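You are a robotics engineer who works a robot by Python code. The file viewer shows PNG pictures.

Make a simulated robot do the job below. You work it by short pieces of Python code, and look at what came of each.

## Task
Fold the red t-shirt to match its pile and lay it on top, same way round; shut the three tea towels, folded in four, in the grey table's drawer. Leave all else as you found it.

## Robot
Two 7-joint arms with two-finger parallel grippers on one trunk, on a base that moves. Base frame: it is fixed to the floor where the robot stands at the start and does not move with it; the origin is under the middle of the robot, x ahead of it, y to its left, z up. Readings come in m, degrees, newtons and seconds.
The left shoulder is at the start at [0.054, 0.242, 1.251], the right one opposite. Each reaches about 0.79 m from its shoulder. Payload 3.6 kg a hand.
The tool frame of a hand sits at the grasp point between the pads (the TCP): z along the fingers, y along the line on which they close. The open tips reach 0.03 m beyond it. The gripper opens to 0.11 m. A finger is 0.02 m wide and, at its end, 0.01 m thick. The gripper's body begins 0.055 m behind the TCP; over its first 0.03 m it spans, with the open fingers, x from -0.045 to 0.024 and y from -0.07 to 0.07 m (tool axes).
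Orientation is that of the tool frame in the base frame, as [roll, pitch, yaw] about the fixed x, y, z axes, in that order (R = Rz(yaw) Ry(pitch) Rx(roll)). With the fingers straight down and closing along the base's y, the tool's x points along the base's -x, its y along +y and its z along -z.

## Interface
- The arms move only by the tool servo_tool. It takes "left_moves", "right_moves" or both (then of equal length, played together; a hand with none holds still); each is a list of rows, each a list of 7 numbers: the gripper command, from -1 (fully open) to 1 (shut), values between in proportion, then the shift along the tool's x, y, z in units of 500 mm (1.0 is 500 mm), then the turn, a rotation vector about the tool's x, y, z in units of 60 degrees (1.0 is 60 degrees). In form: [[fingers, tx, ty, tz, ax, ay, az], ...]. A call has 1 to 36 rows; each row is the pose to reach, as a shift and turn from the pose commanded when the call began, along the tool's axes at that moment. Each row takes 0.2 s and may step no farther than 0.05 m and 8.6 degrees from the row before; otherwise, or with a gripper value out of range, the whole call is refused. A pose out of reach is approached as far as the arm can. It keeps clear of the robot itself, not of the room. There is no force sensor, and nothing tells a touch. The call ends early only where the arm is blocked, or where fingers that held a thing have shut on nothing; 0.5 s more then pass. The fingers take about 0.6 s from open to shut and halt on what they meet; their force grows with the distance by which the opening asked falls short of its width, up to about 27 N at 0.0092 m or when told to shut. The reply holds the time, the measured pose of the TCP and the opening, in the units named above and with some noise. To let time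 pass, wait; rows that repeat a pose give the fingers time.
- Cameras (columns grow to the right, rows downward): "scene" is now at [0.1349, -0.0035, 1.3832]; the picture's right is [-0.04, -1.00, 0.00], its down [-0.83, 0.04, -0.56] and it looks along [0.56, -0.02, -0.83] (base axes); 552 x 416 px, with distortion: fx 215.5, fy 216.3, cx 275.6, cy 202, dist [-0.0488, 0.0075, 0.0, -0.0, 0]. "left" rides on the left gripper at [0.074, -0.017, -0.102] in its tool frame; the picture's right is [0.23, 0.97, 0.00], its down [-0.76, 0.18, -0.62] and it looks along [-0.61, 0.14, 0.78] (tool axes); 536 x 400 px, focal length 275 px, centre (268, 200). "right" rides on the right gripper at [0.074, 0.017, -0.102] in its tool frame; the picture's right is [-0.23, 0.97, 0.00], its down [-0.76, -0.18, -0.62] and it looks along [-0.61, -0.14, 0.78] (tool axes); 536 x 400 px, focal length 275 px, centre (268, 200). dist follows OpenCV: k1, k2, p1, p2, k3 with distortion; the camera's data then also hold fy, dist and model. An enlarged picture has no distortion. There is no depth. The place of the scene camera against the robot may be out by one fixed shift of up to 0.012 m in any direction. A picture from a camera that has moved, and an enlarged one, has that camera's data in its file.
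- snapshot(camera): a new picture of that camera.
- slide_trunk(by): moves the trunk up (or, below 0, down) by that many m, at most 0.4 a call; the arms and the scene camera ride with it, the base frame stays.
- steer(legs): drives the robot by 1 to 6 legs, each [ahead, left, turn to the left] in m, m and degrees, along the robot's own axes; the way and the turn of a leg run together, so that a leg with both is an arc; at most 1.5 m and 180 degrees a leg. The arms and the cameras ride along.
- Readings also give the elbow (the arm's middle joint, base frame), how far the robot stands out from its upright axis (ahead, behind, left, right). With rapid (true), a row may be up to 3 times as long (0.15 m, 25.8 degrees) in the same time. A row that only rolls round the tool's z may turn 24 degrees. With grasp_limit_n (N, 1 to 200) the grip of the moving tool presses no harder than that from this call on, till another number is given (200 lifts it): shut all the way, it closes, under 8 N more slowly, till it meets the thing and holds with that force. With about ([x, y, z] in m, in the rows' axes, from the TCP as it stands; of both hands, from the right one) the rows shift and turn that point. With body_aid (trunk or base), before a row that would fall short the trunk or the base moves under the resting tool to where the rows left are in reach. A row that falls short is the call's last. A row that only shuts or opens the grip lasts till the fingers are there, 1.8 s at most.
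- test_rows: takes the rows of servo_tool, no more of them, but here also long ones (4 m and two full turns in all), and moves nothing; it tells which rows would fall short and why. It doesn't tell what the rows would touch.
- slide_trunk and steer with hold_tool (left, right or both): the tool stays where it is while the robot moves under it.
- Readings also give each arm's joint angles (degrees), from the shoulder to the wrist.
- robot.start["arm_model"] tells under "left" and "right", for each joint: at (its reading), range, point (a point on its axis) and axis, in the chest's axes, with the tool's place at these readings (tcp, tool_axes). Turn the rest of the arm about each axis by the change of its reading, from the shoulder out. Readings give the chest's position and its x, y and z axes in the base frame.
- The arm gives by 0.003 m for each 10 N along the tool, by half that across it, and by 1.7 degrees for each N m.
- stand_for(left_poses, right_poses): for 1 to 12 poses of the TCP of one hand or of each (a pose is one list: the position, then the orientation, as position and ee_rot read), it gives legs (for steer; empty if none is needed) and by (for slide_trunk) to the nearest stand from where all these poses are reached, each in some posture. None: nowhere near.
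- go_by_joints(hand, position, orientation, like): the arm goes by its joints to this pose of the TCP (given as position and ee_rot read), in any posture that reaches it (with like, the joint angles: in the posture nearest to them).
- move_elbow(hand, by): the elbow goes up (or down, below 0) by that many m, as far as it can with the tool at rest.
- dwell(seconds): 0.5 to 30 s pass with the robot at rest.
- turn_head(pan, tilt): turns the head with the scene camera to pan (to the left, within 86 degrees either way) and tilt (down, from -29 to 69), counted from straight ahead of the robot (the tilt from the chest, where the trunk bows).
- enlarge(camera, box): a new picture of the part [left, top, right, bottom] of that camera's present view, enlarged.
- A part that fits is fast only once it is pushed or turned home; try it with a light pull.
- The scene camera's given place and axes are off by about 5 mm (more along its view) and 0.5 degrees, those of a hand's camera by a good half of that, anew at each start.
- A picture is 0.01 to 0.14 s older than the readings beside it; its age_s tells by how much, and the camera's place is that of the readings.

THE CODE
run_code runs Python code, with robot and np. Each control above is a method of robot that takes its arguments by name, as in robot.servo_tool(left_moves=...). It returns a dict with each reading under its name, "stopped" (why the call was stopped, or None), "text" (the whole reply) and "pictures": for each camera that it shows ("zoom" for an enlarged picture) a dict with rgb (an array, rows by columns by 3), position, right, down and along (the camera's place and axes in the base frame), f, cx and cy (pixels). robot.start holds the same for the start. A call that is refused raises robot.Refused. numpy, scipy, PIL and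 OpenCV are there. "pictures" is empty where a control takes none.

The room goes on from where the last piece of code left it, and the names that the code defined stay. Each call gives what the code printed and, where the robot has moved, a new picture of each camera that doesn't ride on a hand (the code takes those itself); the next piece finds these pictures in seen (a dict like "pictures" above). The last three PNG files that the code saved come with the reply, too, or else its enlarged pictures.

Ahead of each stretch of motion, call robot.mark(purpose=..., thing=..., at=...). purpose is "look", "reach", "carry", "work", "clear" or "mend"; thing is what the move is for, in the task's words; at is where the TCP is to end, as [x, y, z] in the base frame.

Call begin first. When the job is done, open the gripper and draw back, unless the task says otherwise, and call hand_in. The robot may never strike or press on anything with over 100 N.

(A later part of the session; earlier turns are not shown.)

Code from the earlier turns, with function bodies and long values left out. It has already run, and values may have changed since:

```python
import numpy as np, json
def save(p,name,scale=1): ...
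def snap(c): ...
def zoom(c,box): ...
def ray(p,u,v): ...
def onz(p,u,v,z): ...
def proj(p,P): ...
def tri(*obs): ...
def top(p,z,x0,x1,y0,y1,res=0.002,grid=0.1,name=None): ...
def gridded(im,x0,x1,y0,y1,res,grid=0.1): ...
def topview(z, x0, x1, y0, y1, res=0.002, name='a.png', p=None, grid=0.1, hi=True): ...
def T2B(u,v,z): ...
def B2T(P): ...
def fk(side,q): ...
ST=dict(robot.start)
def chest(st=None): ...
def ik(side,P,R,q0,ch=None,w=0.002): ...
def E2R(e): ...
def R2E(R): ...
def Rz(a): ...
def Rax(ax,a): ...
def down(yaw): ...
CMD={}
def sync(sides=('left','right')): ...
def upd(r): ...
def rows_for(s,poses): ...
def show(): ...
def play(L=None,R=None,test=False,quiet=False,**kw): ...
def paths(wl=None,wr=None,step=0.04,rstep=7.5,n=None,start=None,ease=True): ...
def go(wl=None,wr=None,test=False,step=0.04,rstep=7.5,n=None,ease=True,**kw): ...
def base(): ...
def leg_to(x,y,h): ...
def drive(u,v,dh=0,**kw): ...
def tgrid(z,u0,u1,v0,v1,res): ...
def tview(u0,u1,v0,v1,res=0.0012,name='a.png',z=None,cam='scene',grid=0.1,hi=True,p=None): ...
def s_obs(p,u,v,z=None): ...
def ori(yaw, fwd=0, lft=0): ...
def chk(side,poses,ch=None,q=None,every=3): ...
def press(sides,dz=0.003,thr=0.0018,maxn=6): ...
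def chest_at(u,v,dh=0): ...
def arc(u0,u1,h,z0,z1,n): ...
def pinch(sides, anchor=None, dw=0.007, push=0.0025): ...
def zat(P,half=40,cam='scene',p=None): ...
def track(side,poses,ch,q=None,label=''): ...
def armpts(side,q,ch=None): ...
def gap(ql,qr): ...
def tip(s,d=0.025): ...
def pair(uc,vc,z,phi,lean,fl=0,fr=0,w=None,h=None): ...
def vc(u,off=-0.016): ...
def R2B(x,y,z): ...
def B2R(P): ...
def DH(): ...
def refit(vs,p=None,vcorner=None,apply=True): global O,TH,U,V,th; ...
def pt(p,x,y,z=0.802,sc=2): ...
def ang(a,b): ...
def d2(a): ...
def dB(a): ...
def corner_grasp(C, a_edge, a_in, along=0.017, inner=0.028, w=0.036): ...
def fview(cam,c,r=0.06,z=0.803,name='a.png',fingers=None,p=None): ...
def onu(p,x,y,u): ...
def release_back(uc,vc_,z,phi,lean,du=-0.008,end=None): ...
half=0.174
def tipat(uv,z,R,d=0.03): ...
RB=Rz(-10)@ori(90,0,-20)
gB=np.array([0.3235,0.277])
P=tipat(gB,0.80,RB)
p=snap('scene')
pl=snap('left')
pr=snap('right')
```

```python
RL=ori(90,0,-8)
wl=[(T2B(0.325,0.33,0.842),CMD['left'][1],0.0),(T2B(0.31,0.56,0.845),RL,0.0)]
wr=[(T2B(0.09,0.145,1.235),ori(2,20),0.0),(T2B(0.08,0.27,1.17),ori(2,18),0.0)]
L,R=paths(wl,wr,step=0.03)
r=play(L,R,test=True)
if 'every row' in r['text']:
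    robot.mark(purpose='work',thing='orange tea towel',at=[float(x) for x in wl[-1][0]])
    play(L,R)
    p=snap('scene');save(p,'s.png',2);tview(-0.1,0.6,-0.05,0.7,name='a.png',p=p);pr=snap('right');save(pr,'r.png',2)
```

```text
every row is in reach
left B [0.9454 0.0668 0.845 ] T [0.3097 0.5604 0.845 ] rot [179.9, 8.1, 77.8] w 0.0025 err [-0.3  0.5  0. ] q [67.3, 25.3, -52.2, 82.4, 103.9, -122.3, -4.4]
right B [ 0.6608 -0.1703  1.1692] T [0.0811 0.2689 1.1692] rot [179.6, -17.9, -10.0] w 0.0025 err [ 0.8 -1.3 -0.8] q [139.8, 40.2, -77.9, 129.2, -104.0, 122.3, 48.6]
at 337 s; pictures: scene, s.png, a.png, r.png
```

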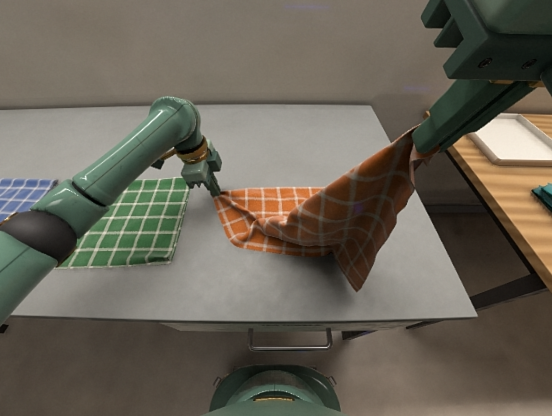

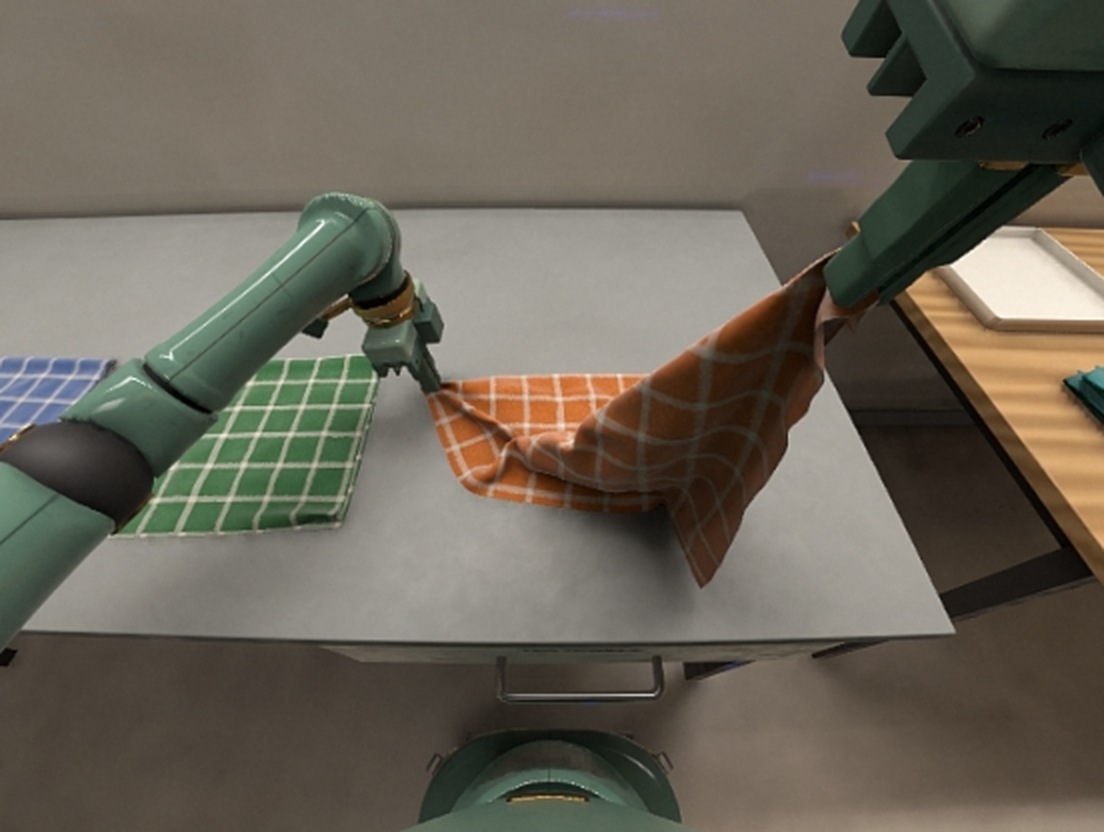

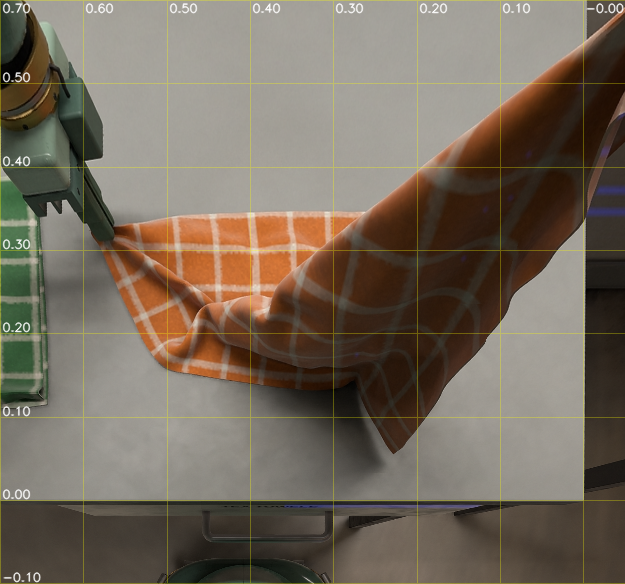

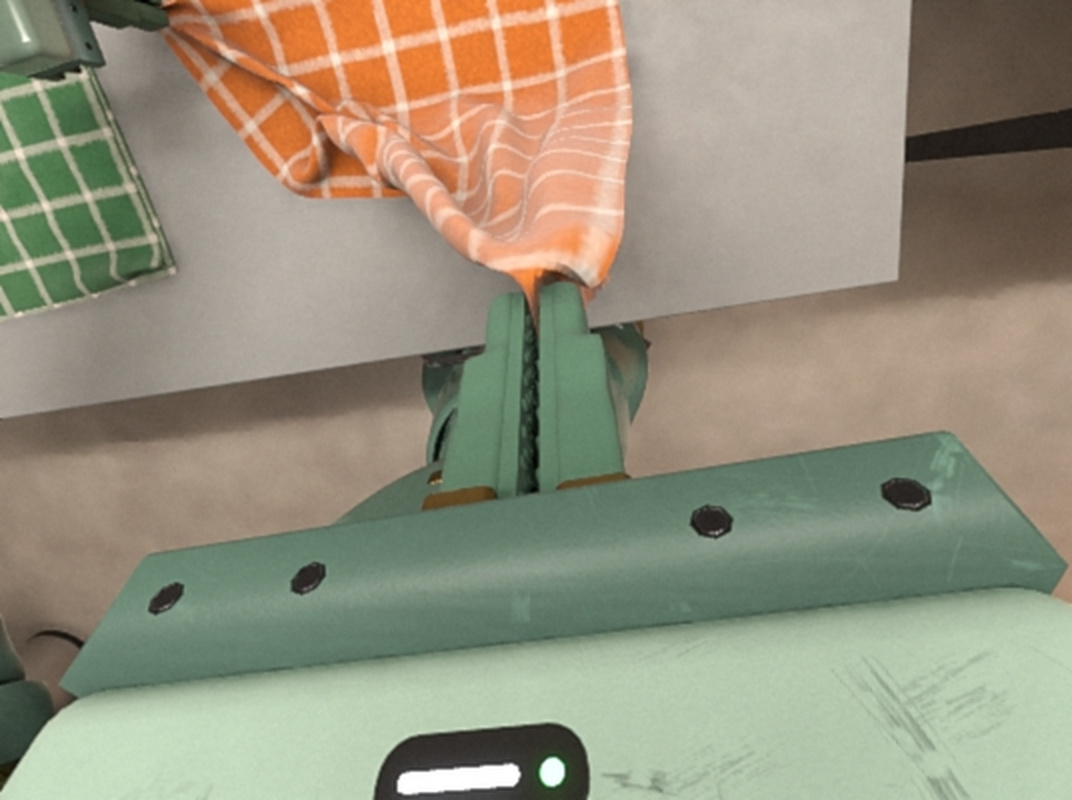

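```python
wr=[(T2B(0.075,0.26,1.03),ori(8,8),0.0),(T2B(0.075,0.25,0.895),ori(15,-5),0.0)]
L1,R1=paths(None,wr,step=0.035)
st={'right':list(R1[-1])}
R2=[(R1[-1][0],R1[-1][1],0.02),(R1[-1][0]+np.array([0,0,0.004]),R1[-1][1],0.04)]
st={'right':list(R2[-1])}
_,R3=paths(None,[(T2B(0.12,0.24,0.97),ori(35,0),0.04),(T2B(0.31,0.225,0.94),ori(90,0),0.04)],start=st)
R=R1+R2+R3
r=play(None,R,test=True)
if 'every row' in r['text']:
    robot.mark(purpose='work',thing='orange tea towel',at=[float(x) for x in R1[-1][0]])
    play(None,R1+R2,quiet=True)
    p=snap('scene');save(p,'s0.png',2)
    robot.mark(purpose='reach',thing='orange tea towel',at=[float(x) for x in R3[-1][0]])
    play(None,R3)
    p=snap('scene');save(p,'s.png',2);tview(-0.1,0.6,-0.05,0.7,name='a.png',p=p);fview('right',(0.33,0.22),0.08,name='b.png')
```

```text
every row is in reach
left B [0.9455 0.0664 0.8449] T [0.3098 0.56   0.8449] rot [179.9, 8.1, 77.8] w 0.0025 err [-0.2  0.1 -0.1] q [67.2, 25.2, -52.2, 82.2, 103.7, -122.1, -4.6]
right B [ 0.8759 -0.2625  0.9396] T [0.3107 0.2238 0.9396] rot [-179.9, 0.0, 77.9] w 0.0405 err [ 0.5 -1.3 -0.4] q [113.6, 31.6, -108.4, 84.6, -107.0, 94.9, -68.3]
at 343 s; pictures: scene, s.png, a.png, b.png
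```

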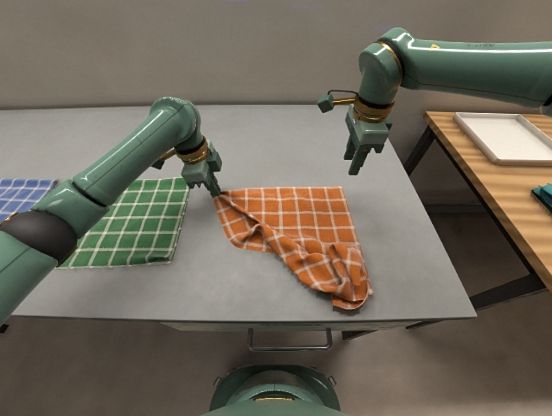

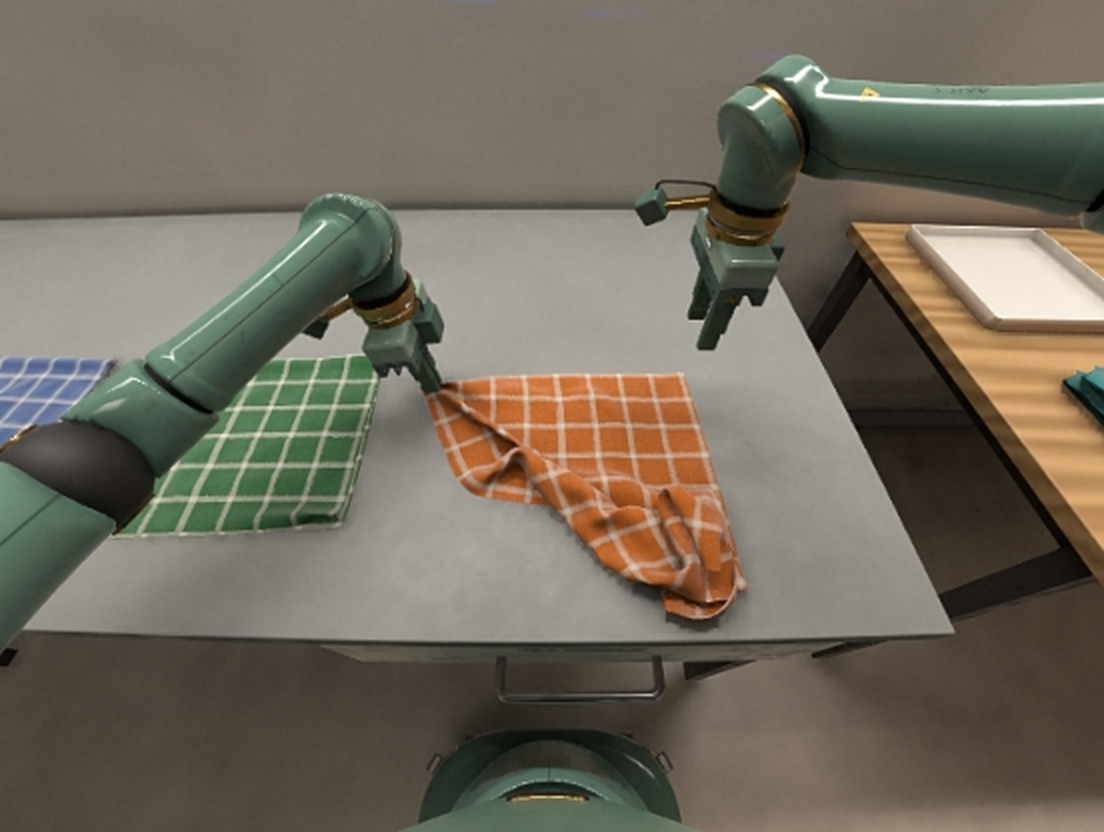

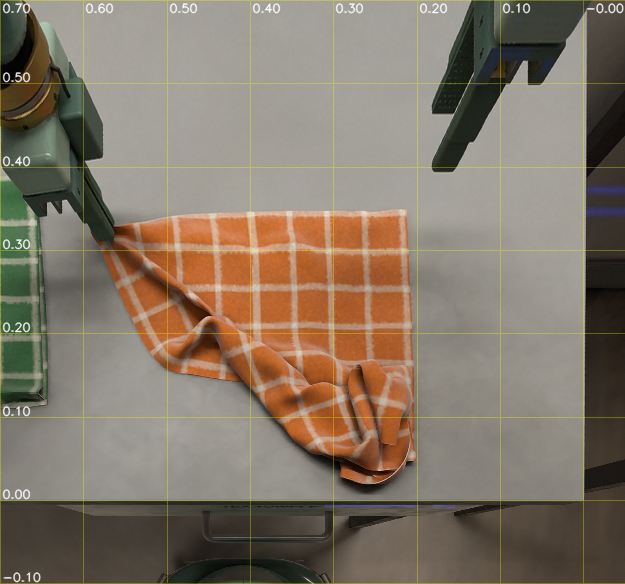

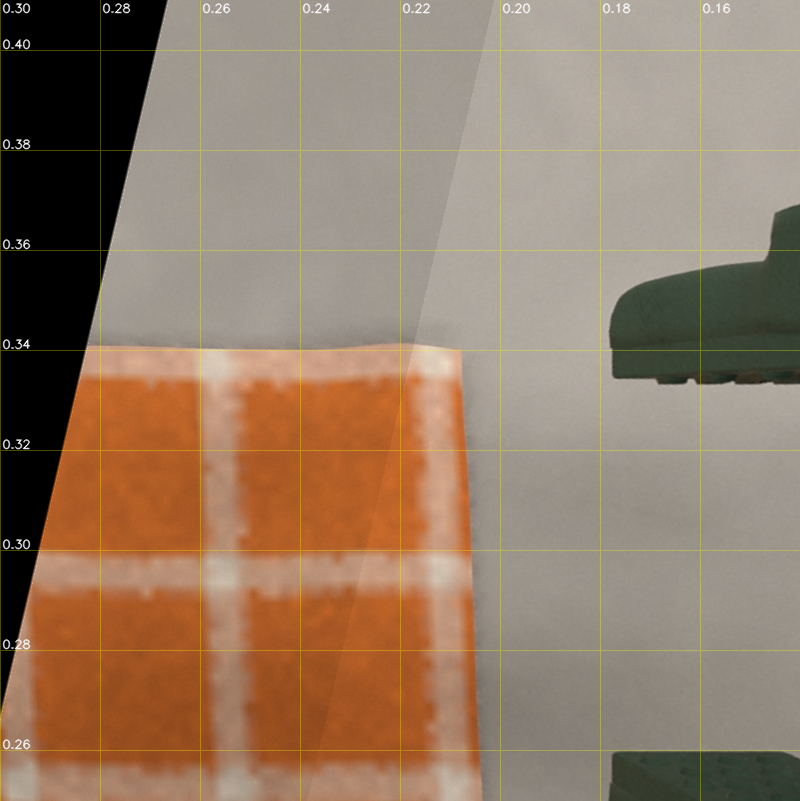

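```python
RA=ori(91,0)
PA=T2B(0.3165,0.2255,0.8285)
robot.mark(purpose='reach',thing='orange tea towel',at=[float(x) for x in PA])
go(None,[(PA+np.array([0,0,0.025]),RA,0.032),(PA,RA,0.032)],step=0.025)
p=snap('right');save(p,'r0.png',2)
```

```text
left B [0.9451 0.0666 0.8449] T [0.3094 0.5601 0.8449] rot [179.9, 8.1, 77.8] w 0.0025 err [-0.6  0.3 -0.1] q [67.2, 25.1, -52.2, 82.1, 103.6, -122.1, -4.6]
right B [ 0.8827 -0.263   0.8309] T [0.3175 0.2248 0.8309] rot [-179.9, 0.2, 78.8] w 0.0325 err [ 0.8 -0.9  2.4] q [100.9, 28.6, -109.7, 78.2, -110.4, 83.6, -65.9]
at 346 s; pictures: scene, r0.png
```

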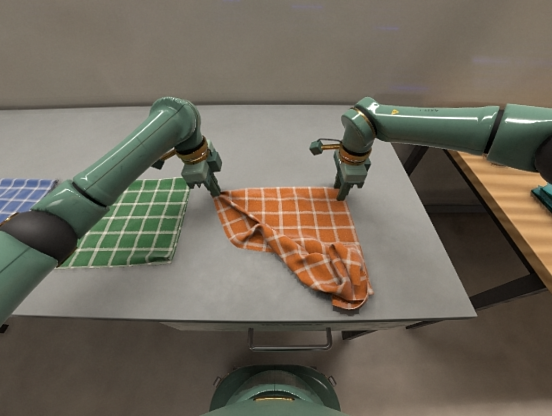

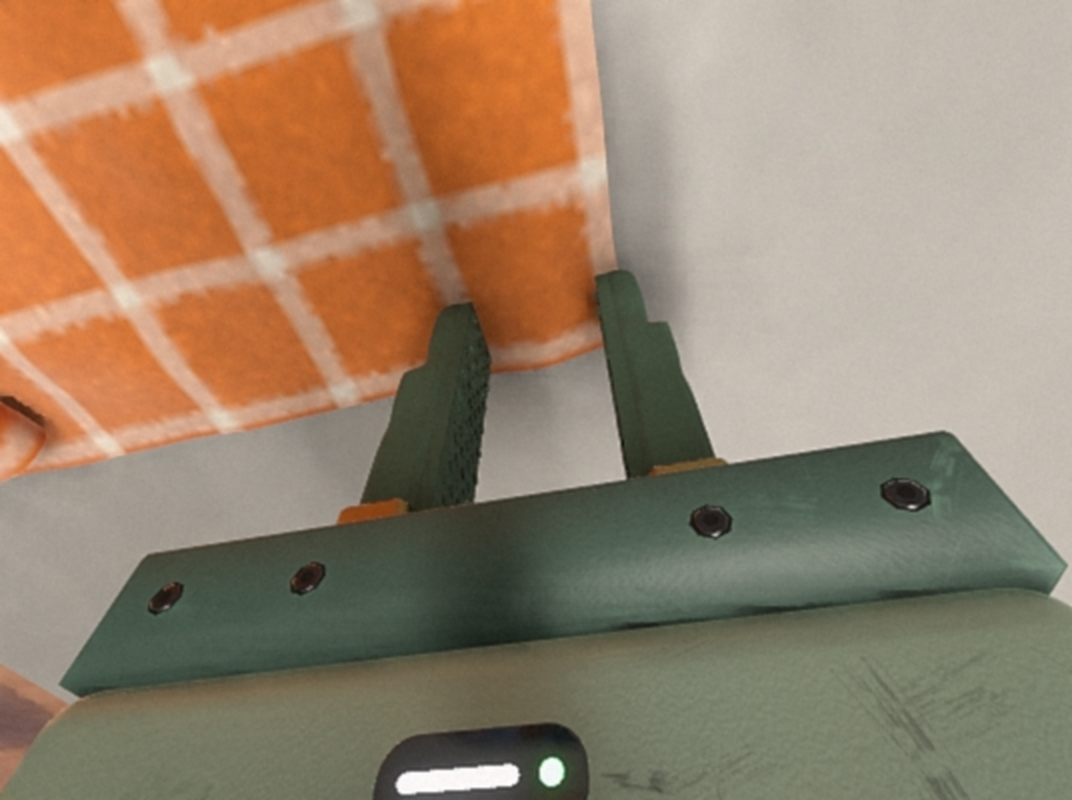

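```python
pinch(['right'])
p=snap('right');save(p,'r0.png',2)
half=0.170
vc=0.41
a=pair(0.30,0.40,0.90,90,8,w=0.0,h=0.168);b=pair(0.24,0.405,1.10,90,28,w=0.0);c=pair(0.22,vc,1.30,90,52,w=0.0)
L,R=paths([a[0],b[0],c[0]],[a[1],b[1],c[1]],step=0.035)
r=play(L,R,test=True)
```

```text
left B [0.9451 0.0666 0.8452] T [0.3094 0.5601 0.8452] rot [179.9, 8.1, 77.8] w 0.0025 err [-0.6  0.3  0.2] q [67.2, 25.1, -52.2, 82.2, 103.7, -122.1, -4.6]
right B [ 0.8824 -0.2627  0.8308] T [0.3171 0.225  0.8308] rot [179.9, 0.0, 78.7] w 0.0027 err [ 0.5 -0.6  2.3] q [100.9, 28.8, -109.6, 78.6, -110.6, 83.3, -65.6]
every row is in reach
at 357 s; pictures: scene, r0.png
```

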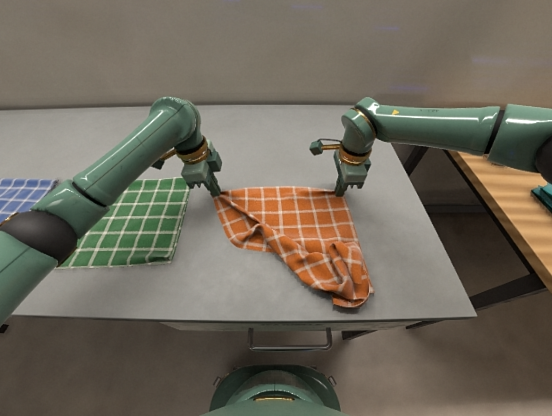

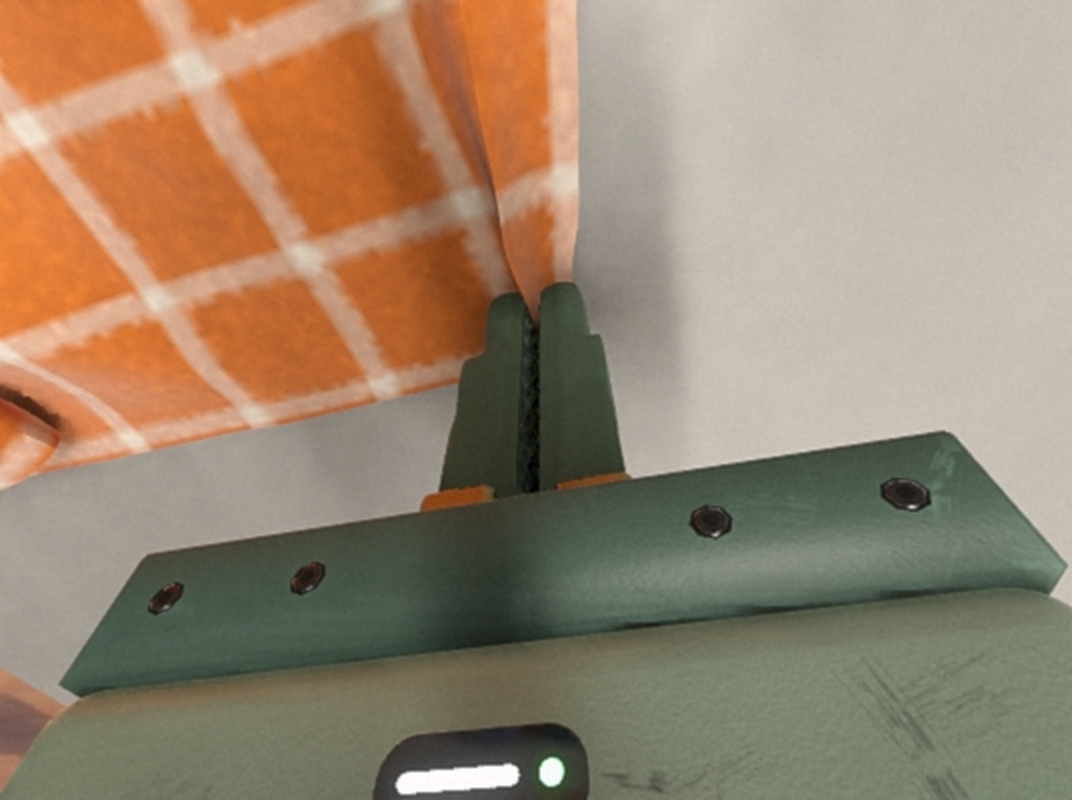

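```python
robot.mark(purpose='work',thing='orange tea towel',at=[float(x) for x in c[1][0]])
play(L,R)
p=snap('scene');save(p,'s.png',2);save(snap('left'),'l.png',2);save(snap('right'),'r.png',2)
```

```text
left B [0.8427 0.1076 1.3149] T [0.2007 0.5788 1.3149] rot [128.1, -0.1, 78.0] w 0.0023 err [ 0.1 -1.3 -0.5] q [134.3, 38.9, -63.2, 112.7, 135.2, -140.0, 32.8]
right B [ 0.7721 -0.225   1.315 ] T [0.2014 0.2387 1.315 ] rot [128.0, -0.1, 78.0] w 0.0027 err [ 0.8 -1.4 -0.4] q [155.5, 42.1, -89.8, 112.6, -123.8, 110.5, -55.3]
at 362 s; pictures: scene, s.png, l.png, r.png
```

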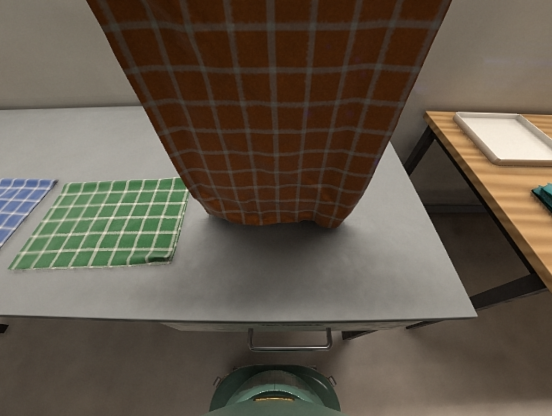

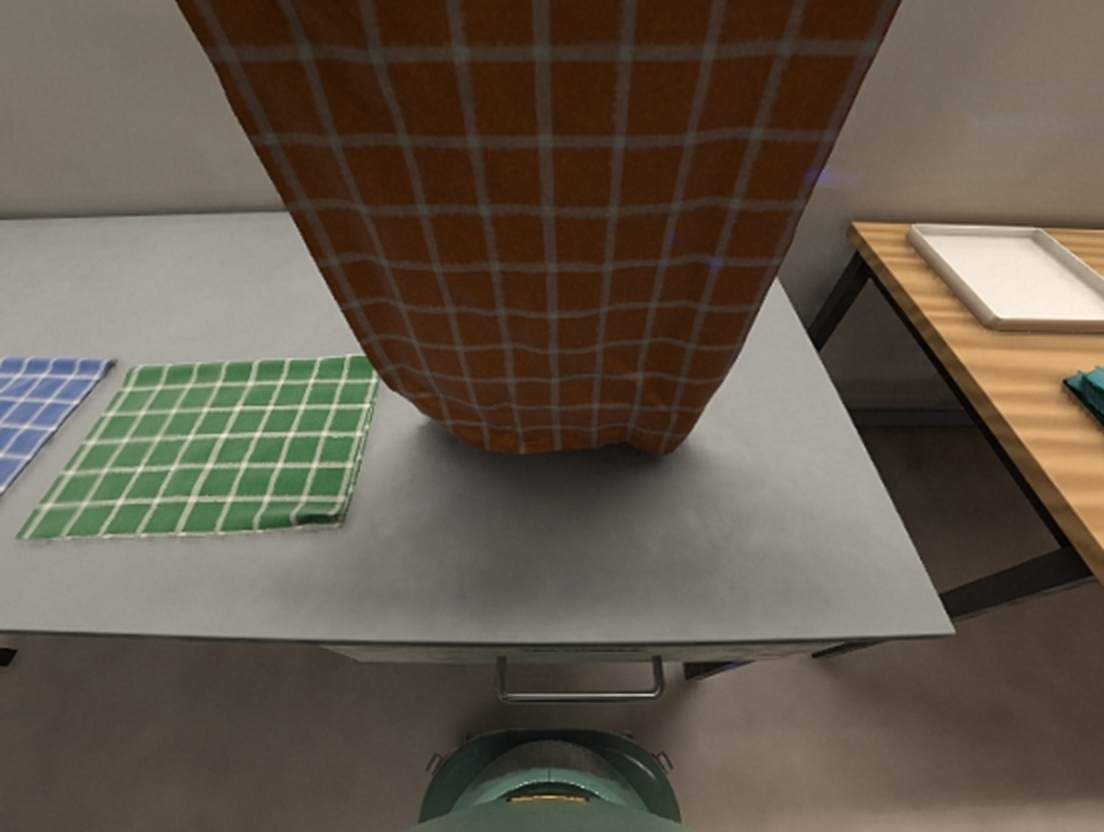

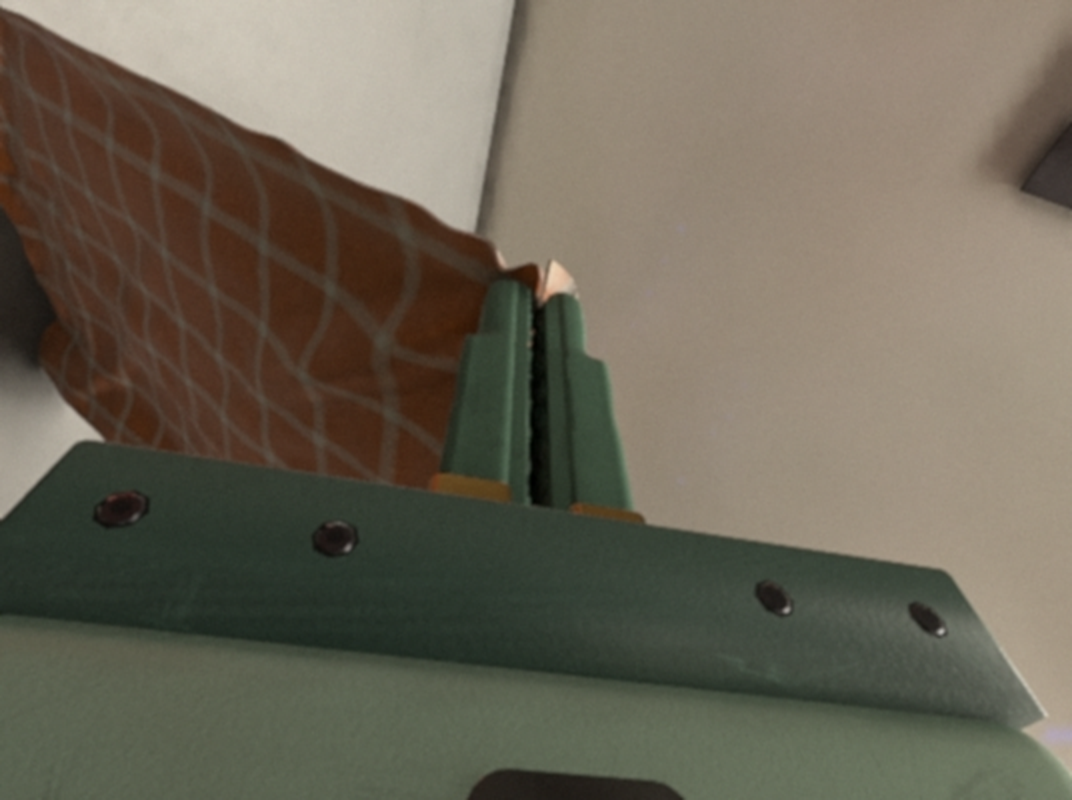

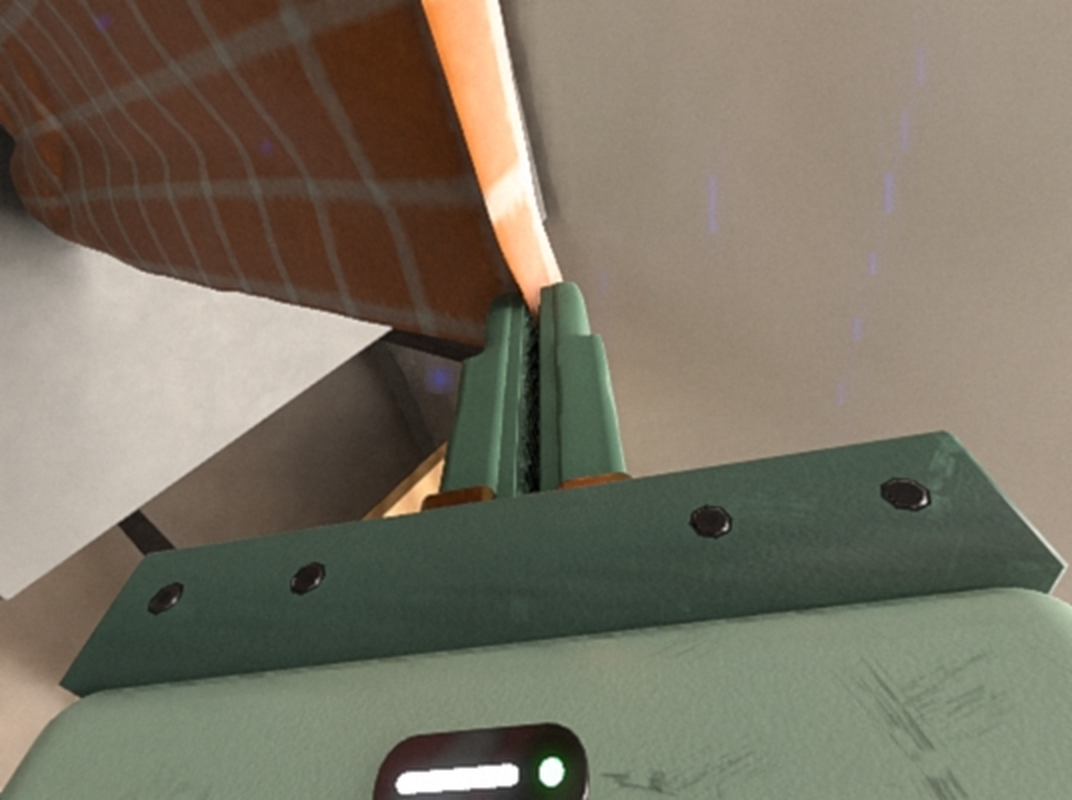

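```python
half=0.172
robot.mark(purpose='work',thing='orange tea towel',at=[float(x) for x in pair(-0.08,0.42,1.05,90,15)[1][0]])
drive(-0.61,0.42,0)
a=pair(-0.085,0.42,1.05,90,15,w=0.0)
L,R=paths([a[0]],[a[1]],step=0.035)
r=play(L,R,test=True)
if 'every row' in r['text']:
    play(L,R)
p=snap('scene');save(p,'s.png',2)
```

```text
leg [-0.351  0.015  0.1  ] stopped None base T [-0.621  0.423  0.   ] dh -0.8
every row is in reach
left B [0.5608 0.1813 1.0731] T [-0.0904  0.5917  1.0731] rot [164.9, 0.0, 77.9] w 0.0023 err [ 1.  -0.5 -1. ] q [104.3, 38.4, -69.4, 105.0, 132.4, -132.7, 23.5]
right B [ 0.4887 -0.155   1.0734] T [-0.0904  0.2478  1.0734] rot [164.9, 0.0, 77.7] w 0.0027 err [ 1.  -0.4 -0.7] q [127.1, 38.6, -99.2, 103.6, -114.8, 103.0, -58.6]
at 368 s; pictures: scene, s.png
```

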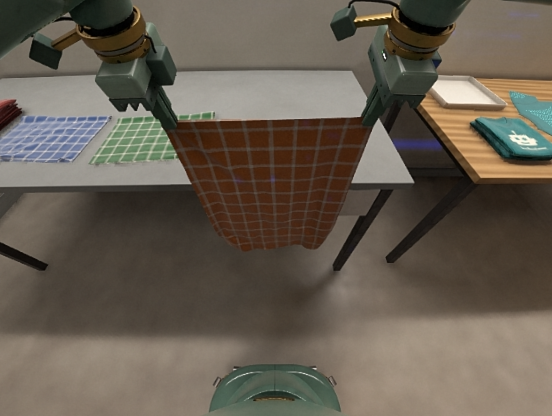

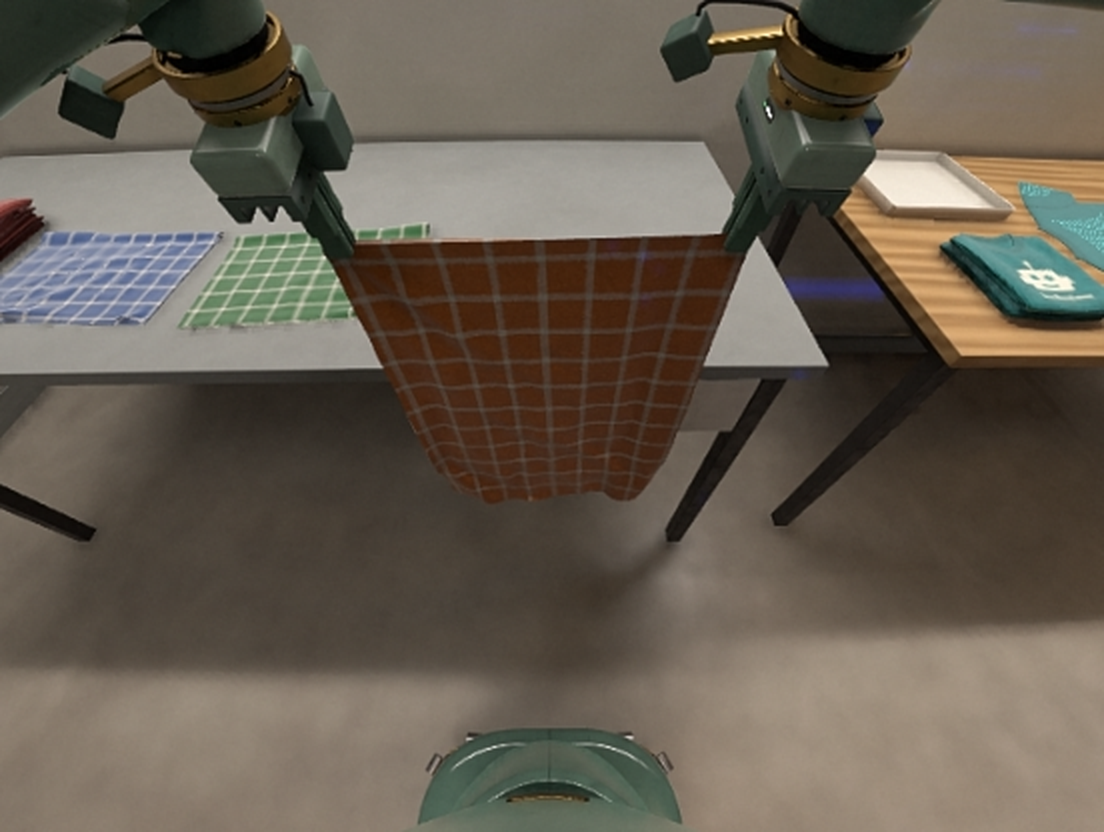

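```python
z=zoom('scene',[190,170,360,280]);save(z,'z.png',1.5)
save(snap('left'),'l.png',2);save(snap('right'),'r.png',2)
```

```text
at 369 s; pictures: z.png, l.png, r.png
```

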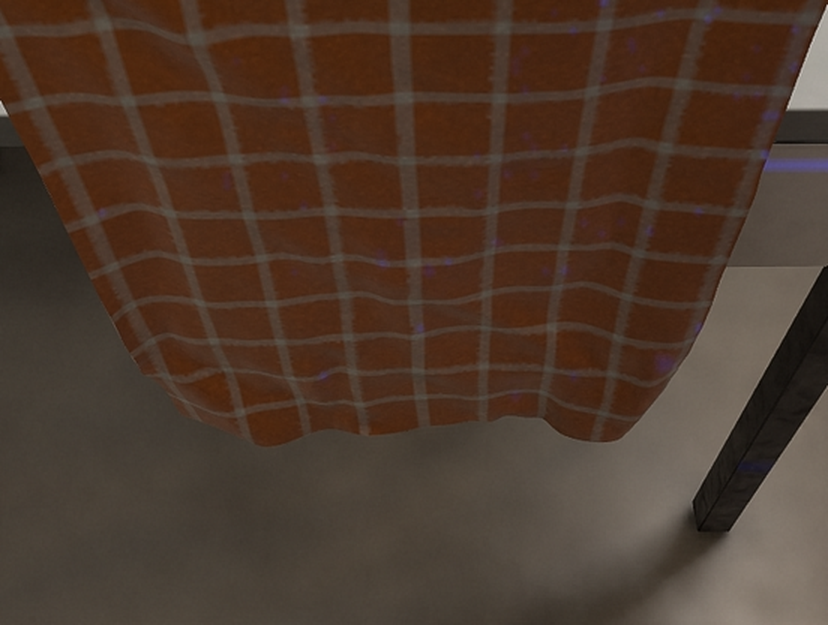

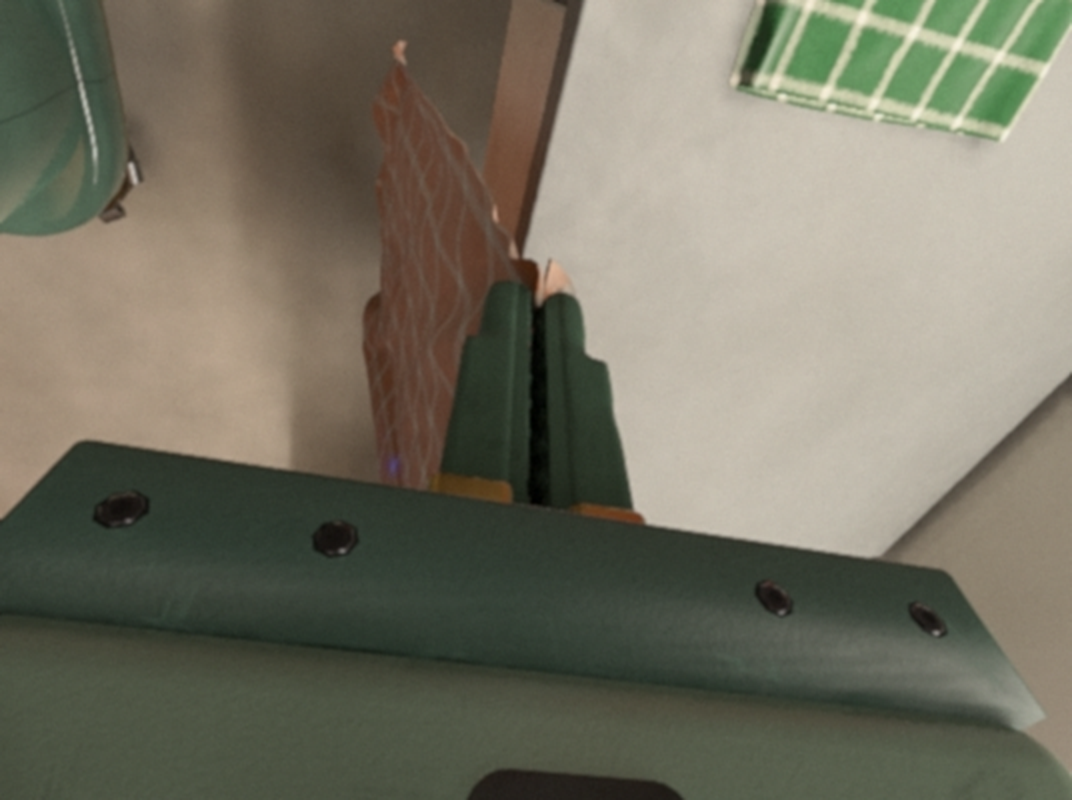

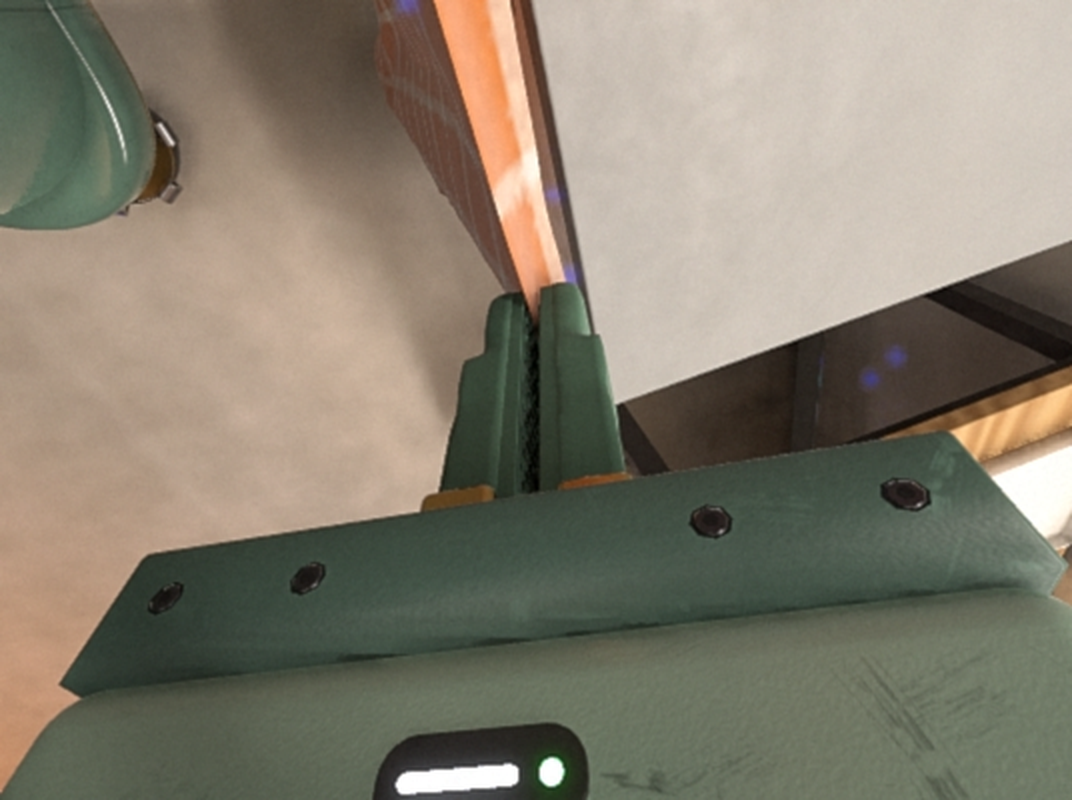

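```python
robot.mark(purpose='work',thing='orange tea towel',at=[float(x) for x in pair(0.425,0.42,1.05,90,42)[1][0]])
drive(-0.32,0.42,0)
for s in('left','right'): print(s,B2T(tip(s)).round(3))
a=pair(0.34,0.42,1.04,90,28,w=0.0);b=pair(0.425,0.42,1.05,90,42,w=0.0)
L,R=paths([a[0],b[0]],[a[1],b[1]],step=0.028)
r=play(L,R,test=True)
if 'every row' in r['text']:
    play(L,R)
p=snap('scene');save(p,'s.png',2);refit([0.05,0.1,0.15,0.2,0.3,0.4,0.5,0.6,0.7,0.8,0.9,1.0],p);tview(-0.05,0.55,0.1,0.75,0.0008,name='a.png',p=p,grid=0.05)
```

```text
leg [ 0.3   -0.001  0.8  ] stopped None base T [-0.316  0.423  0.   ] dh 0.2
left [0.221 0.598 1.049]
right [0.225 0.255 1.049]
every row is in reach
left B [1.0473 0.0775 1.0687] T [0.407  0.5922 1.0687] rot [138.1, 0.2, 77.7] w 0.0023 err [-1.2  0.5  0.1] q [91.0, 21.8, -54.3, 74.5, 74.1, -102.4, -19.1]
right B [ 0.9764 -0.2578  1.0695] T [0.408  0.2495 1.0695] rot [138.3, -0.2, 77.9] w 0.0027 err [0.1 1.5 0.9] q [116.0, 27.6, -98.1, 74.3, -130.7, 75.6, -58.0]
edge fit: u0 -0.0039, turn -0.18 deg, n 12/12, res 0.0005
at 377 s; pictures: scene, s.png, a.png
```

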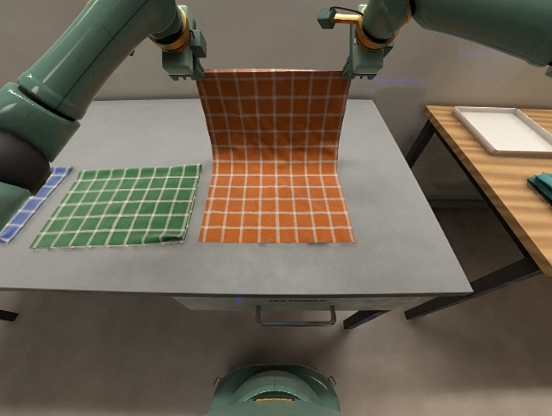

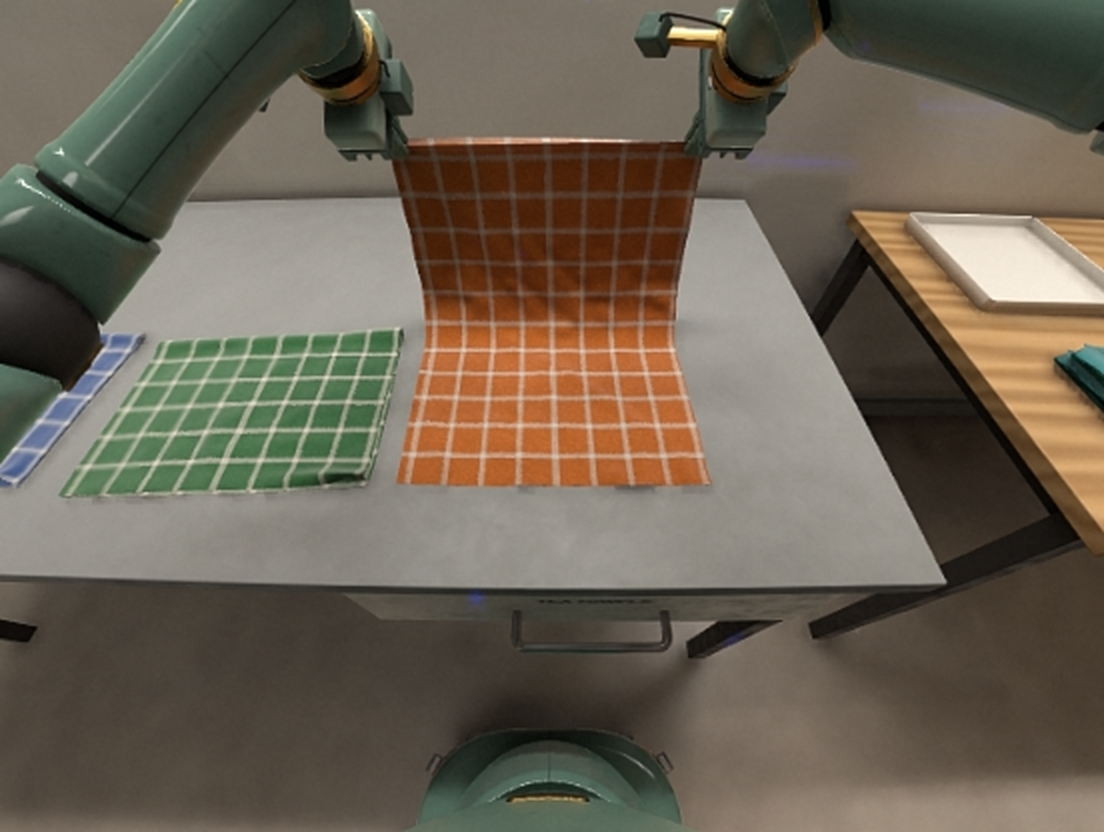

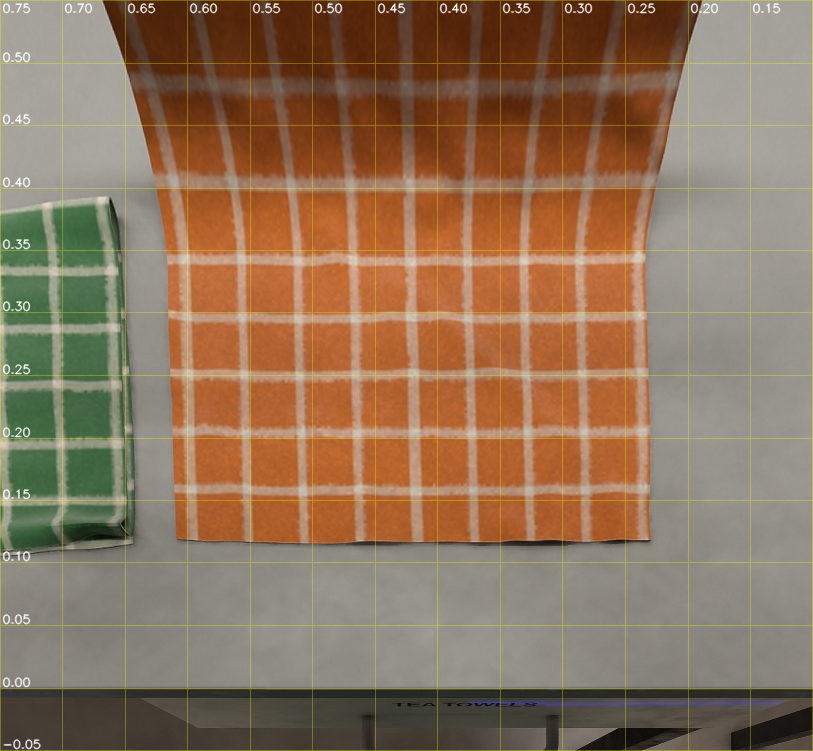

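```python
vc=0.4165
W=[pair(0.365,0.42,1.045,90,36,w=0.0),pair(0.245,0.418,0.94,90,30,w=0.0),pair(0.148,vc,0.822,90,26,w=0.0)]
L,R=paths([x[0] for x in W],[x[1] for x in W],step=0.026)
r=play(L,R,test=True)
if 'every row' in r['text']:
    robot.mark(purpose='work',thing='orange tea towel',at=[float(x) for x in W[-1][1][0]])
    play(L,R)
p=snap('scene');tview(0.0,0.5,0.15,0.7,0.0007,name='a.png',p=p,grid=0.05);save(snap('left'),'l.png',2);save(snap('right'),'r.png',2)
```

```text
every row is in reach
left B [0.7791 0.1305 0.8442] T [0.1357 0.5882 0.8442] rot [153.9, 0.2, 77.6] w 0.0023 err [-1.3  0.  -0.3] q [60.8, 44.7, -69.7, 130.8, 74.5, -114.8, 23.0]
right B [ 0.7065 -0.2048  0.845 ] T [0.1361 0.2452 0.845 ] rot [153.6, -0.2, 77.9] w 0.0027 err [-0.8  0.9  0.5] q [100.0, 46.3, -113.6, 131.7, -161.0, 87.5, -18.9]
at 381 s; pictures: scene, a.png, l.png, r.png
```

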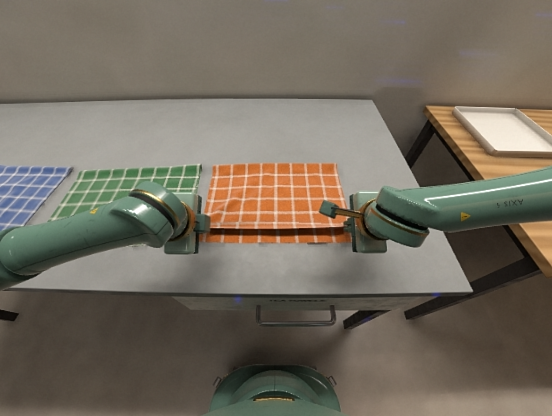

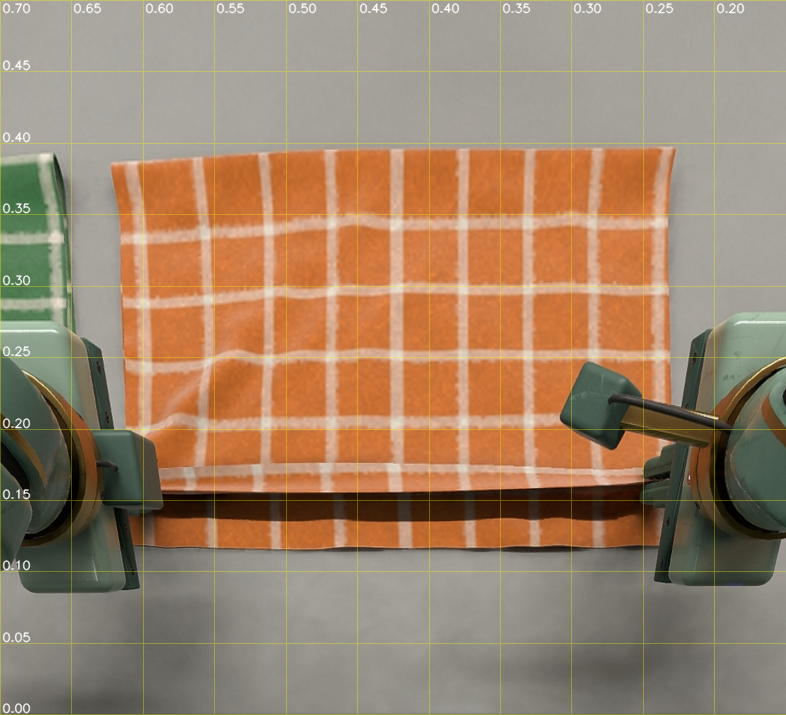

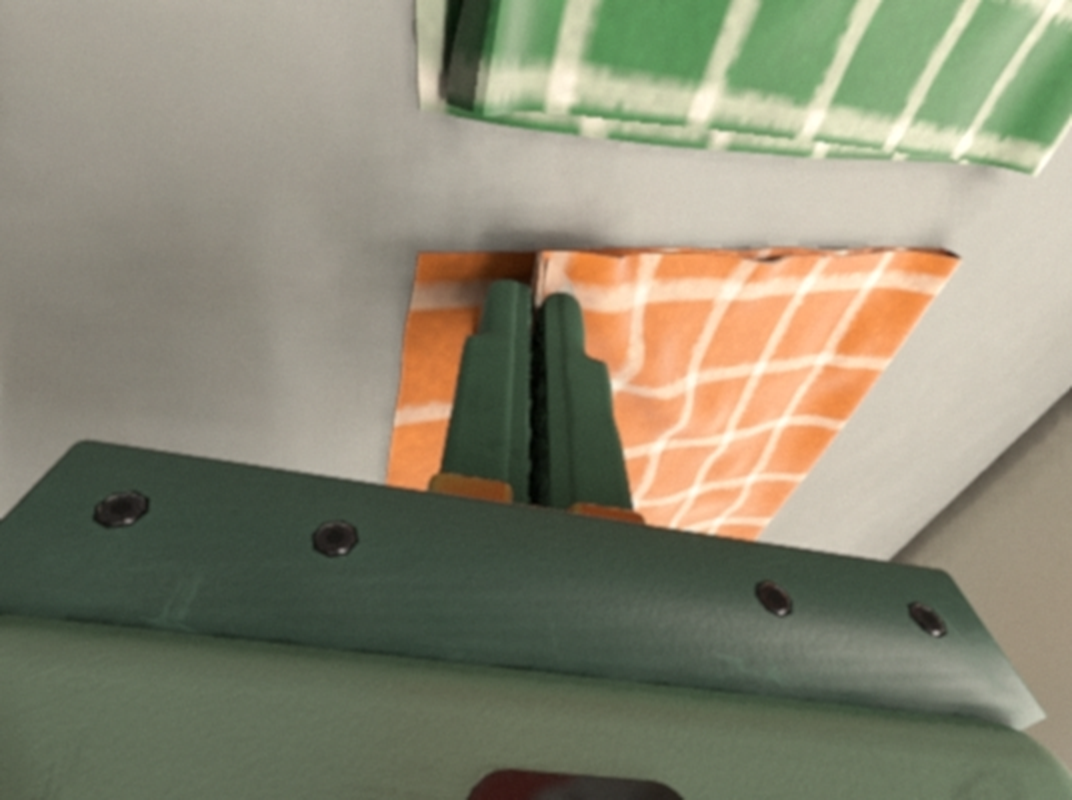

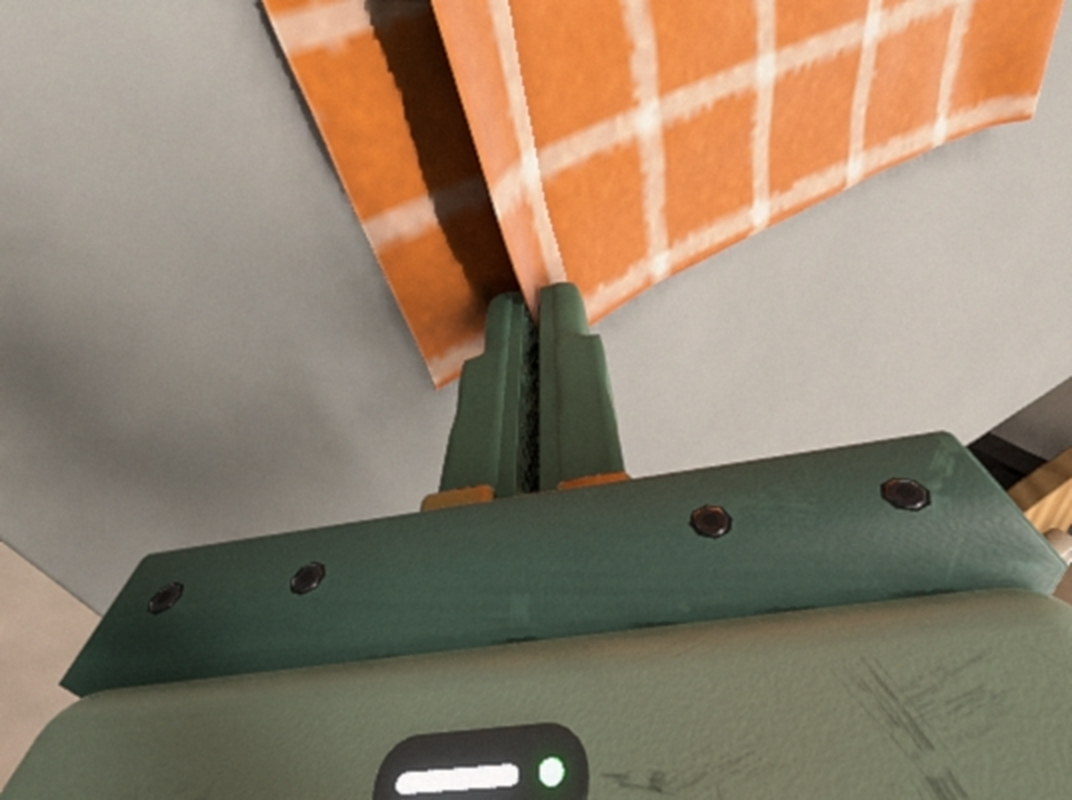

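```python
L,R=release_back(0.148,vc,0.822,90,26)
r=play(L,R,test=True)
if 'every row' in r['text']:
    robot.mark(purpose='clear',thing='orange tea towel',at=[float(x) for x in R[-1][0]])
    play(L,R)
p=snap('scene');tview(0.0,0.5,0.15,0.7,0.0007,name='a.png',p=p,grid=0.05);save(snap('left'),'l.png',2);save(snap('right'),'r.png',2)
```

```text
every row is in reach
left B [0.7451 0.1386 0.9021] T [0.1008 0.5889 0.9021] rot [174.9, 0.0, 77.8] w 0.0336 err [-0.9  0.6  0.2] q [78.7, 44.6, -71.9, 128.3, 116.7, -124.7, 32.5]
right B [ 0.6717 -0.1976  0.9028] T [0.1006 0.2448 0.9028] rot [174.9, 0.0, 77.8] w 0.0336 err [-1.2  0.6  0.9] q [108.3, 47.5, -105.1, 129.3, -126.3, 94.0, -35.6]
at 383 s; pictures: scene, a.png, l.png, r.png
```

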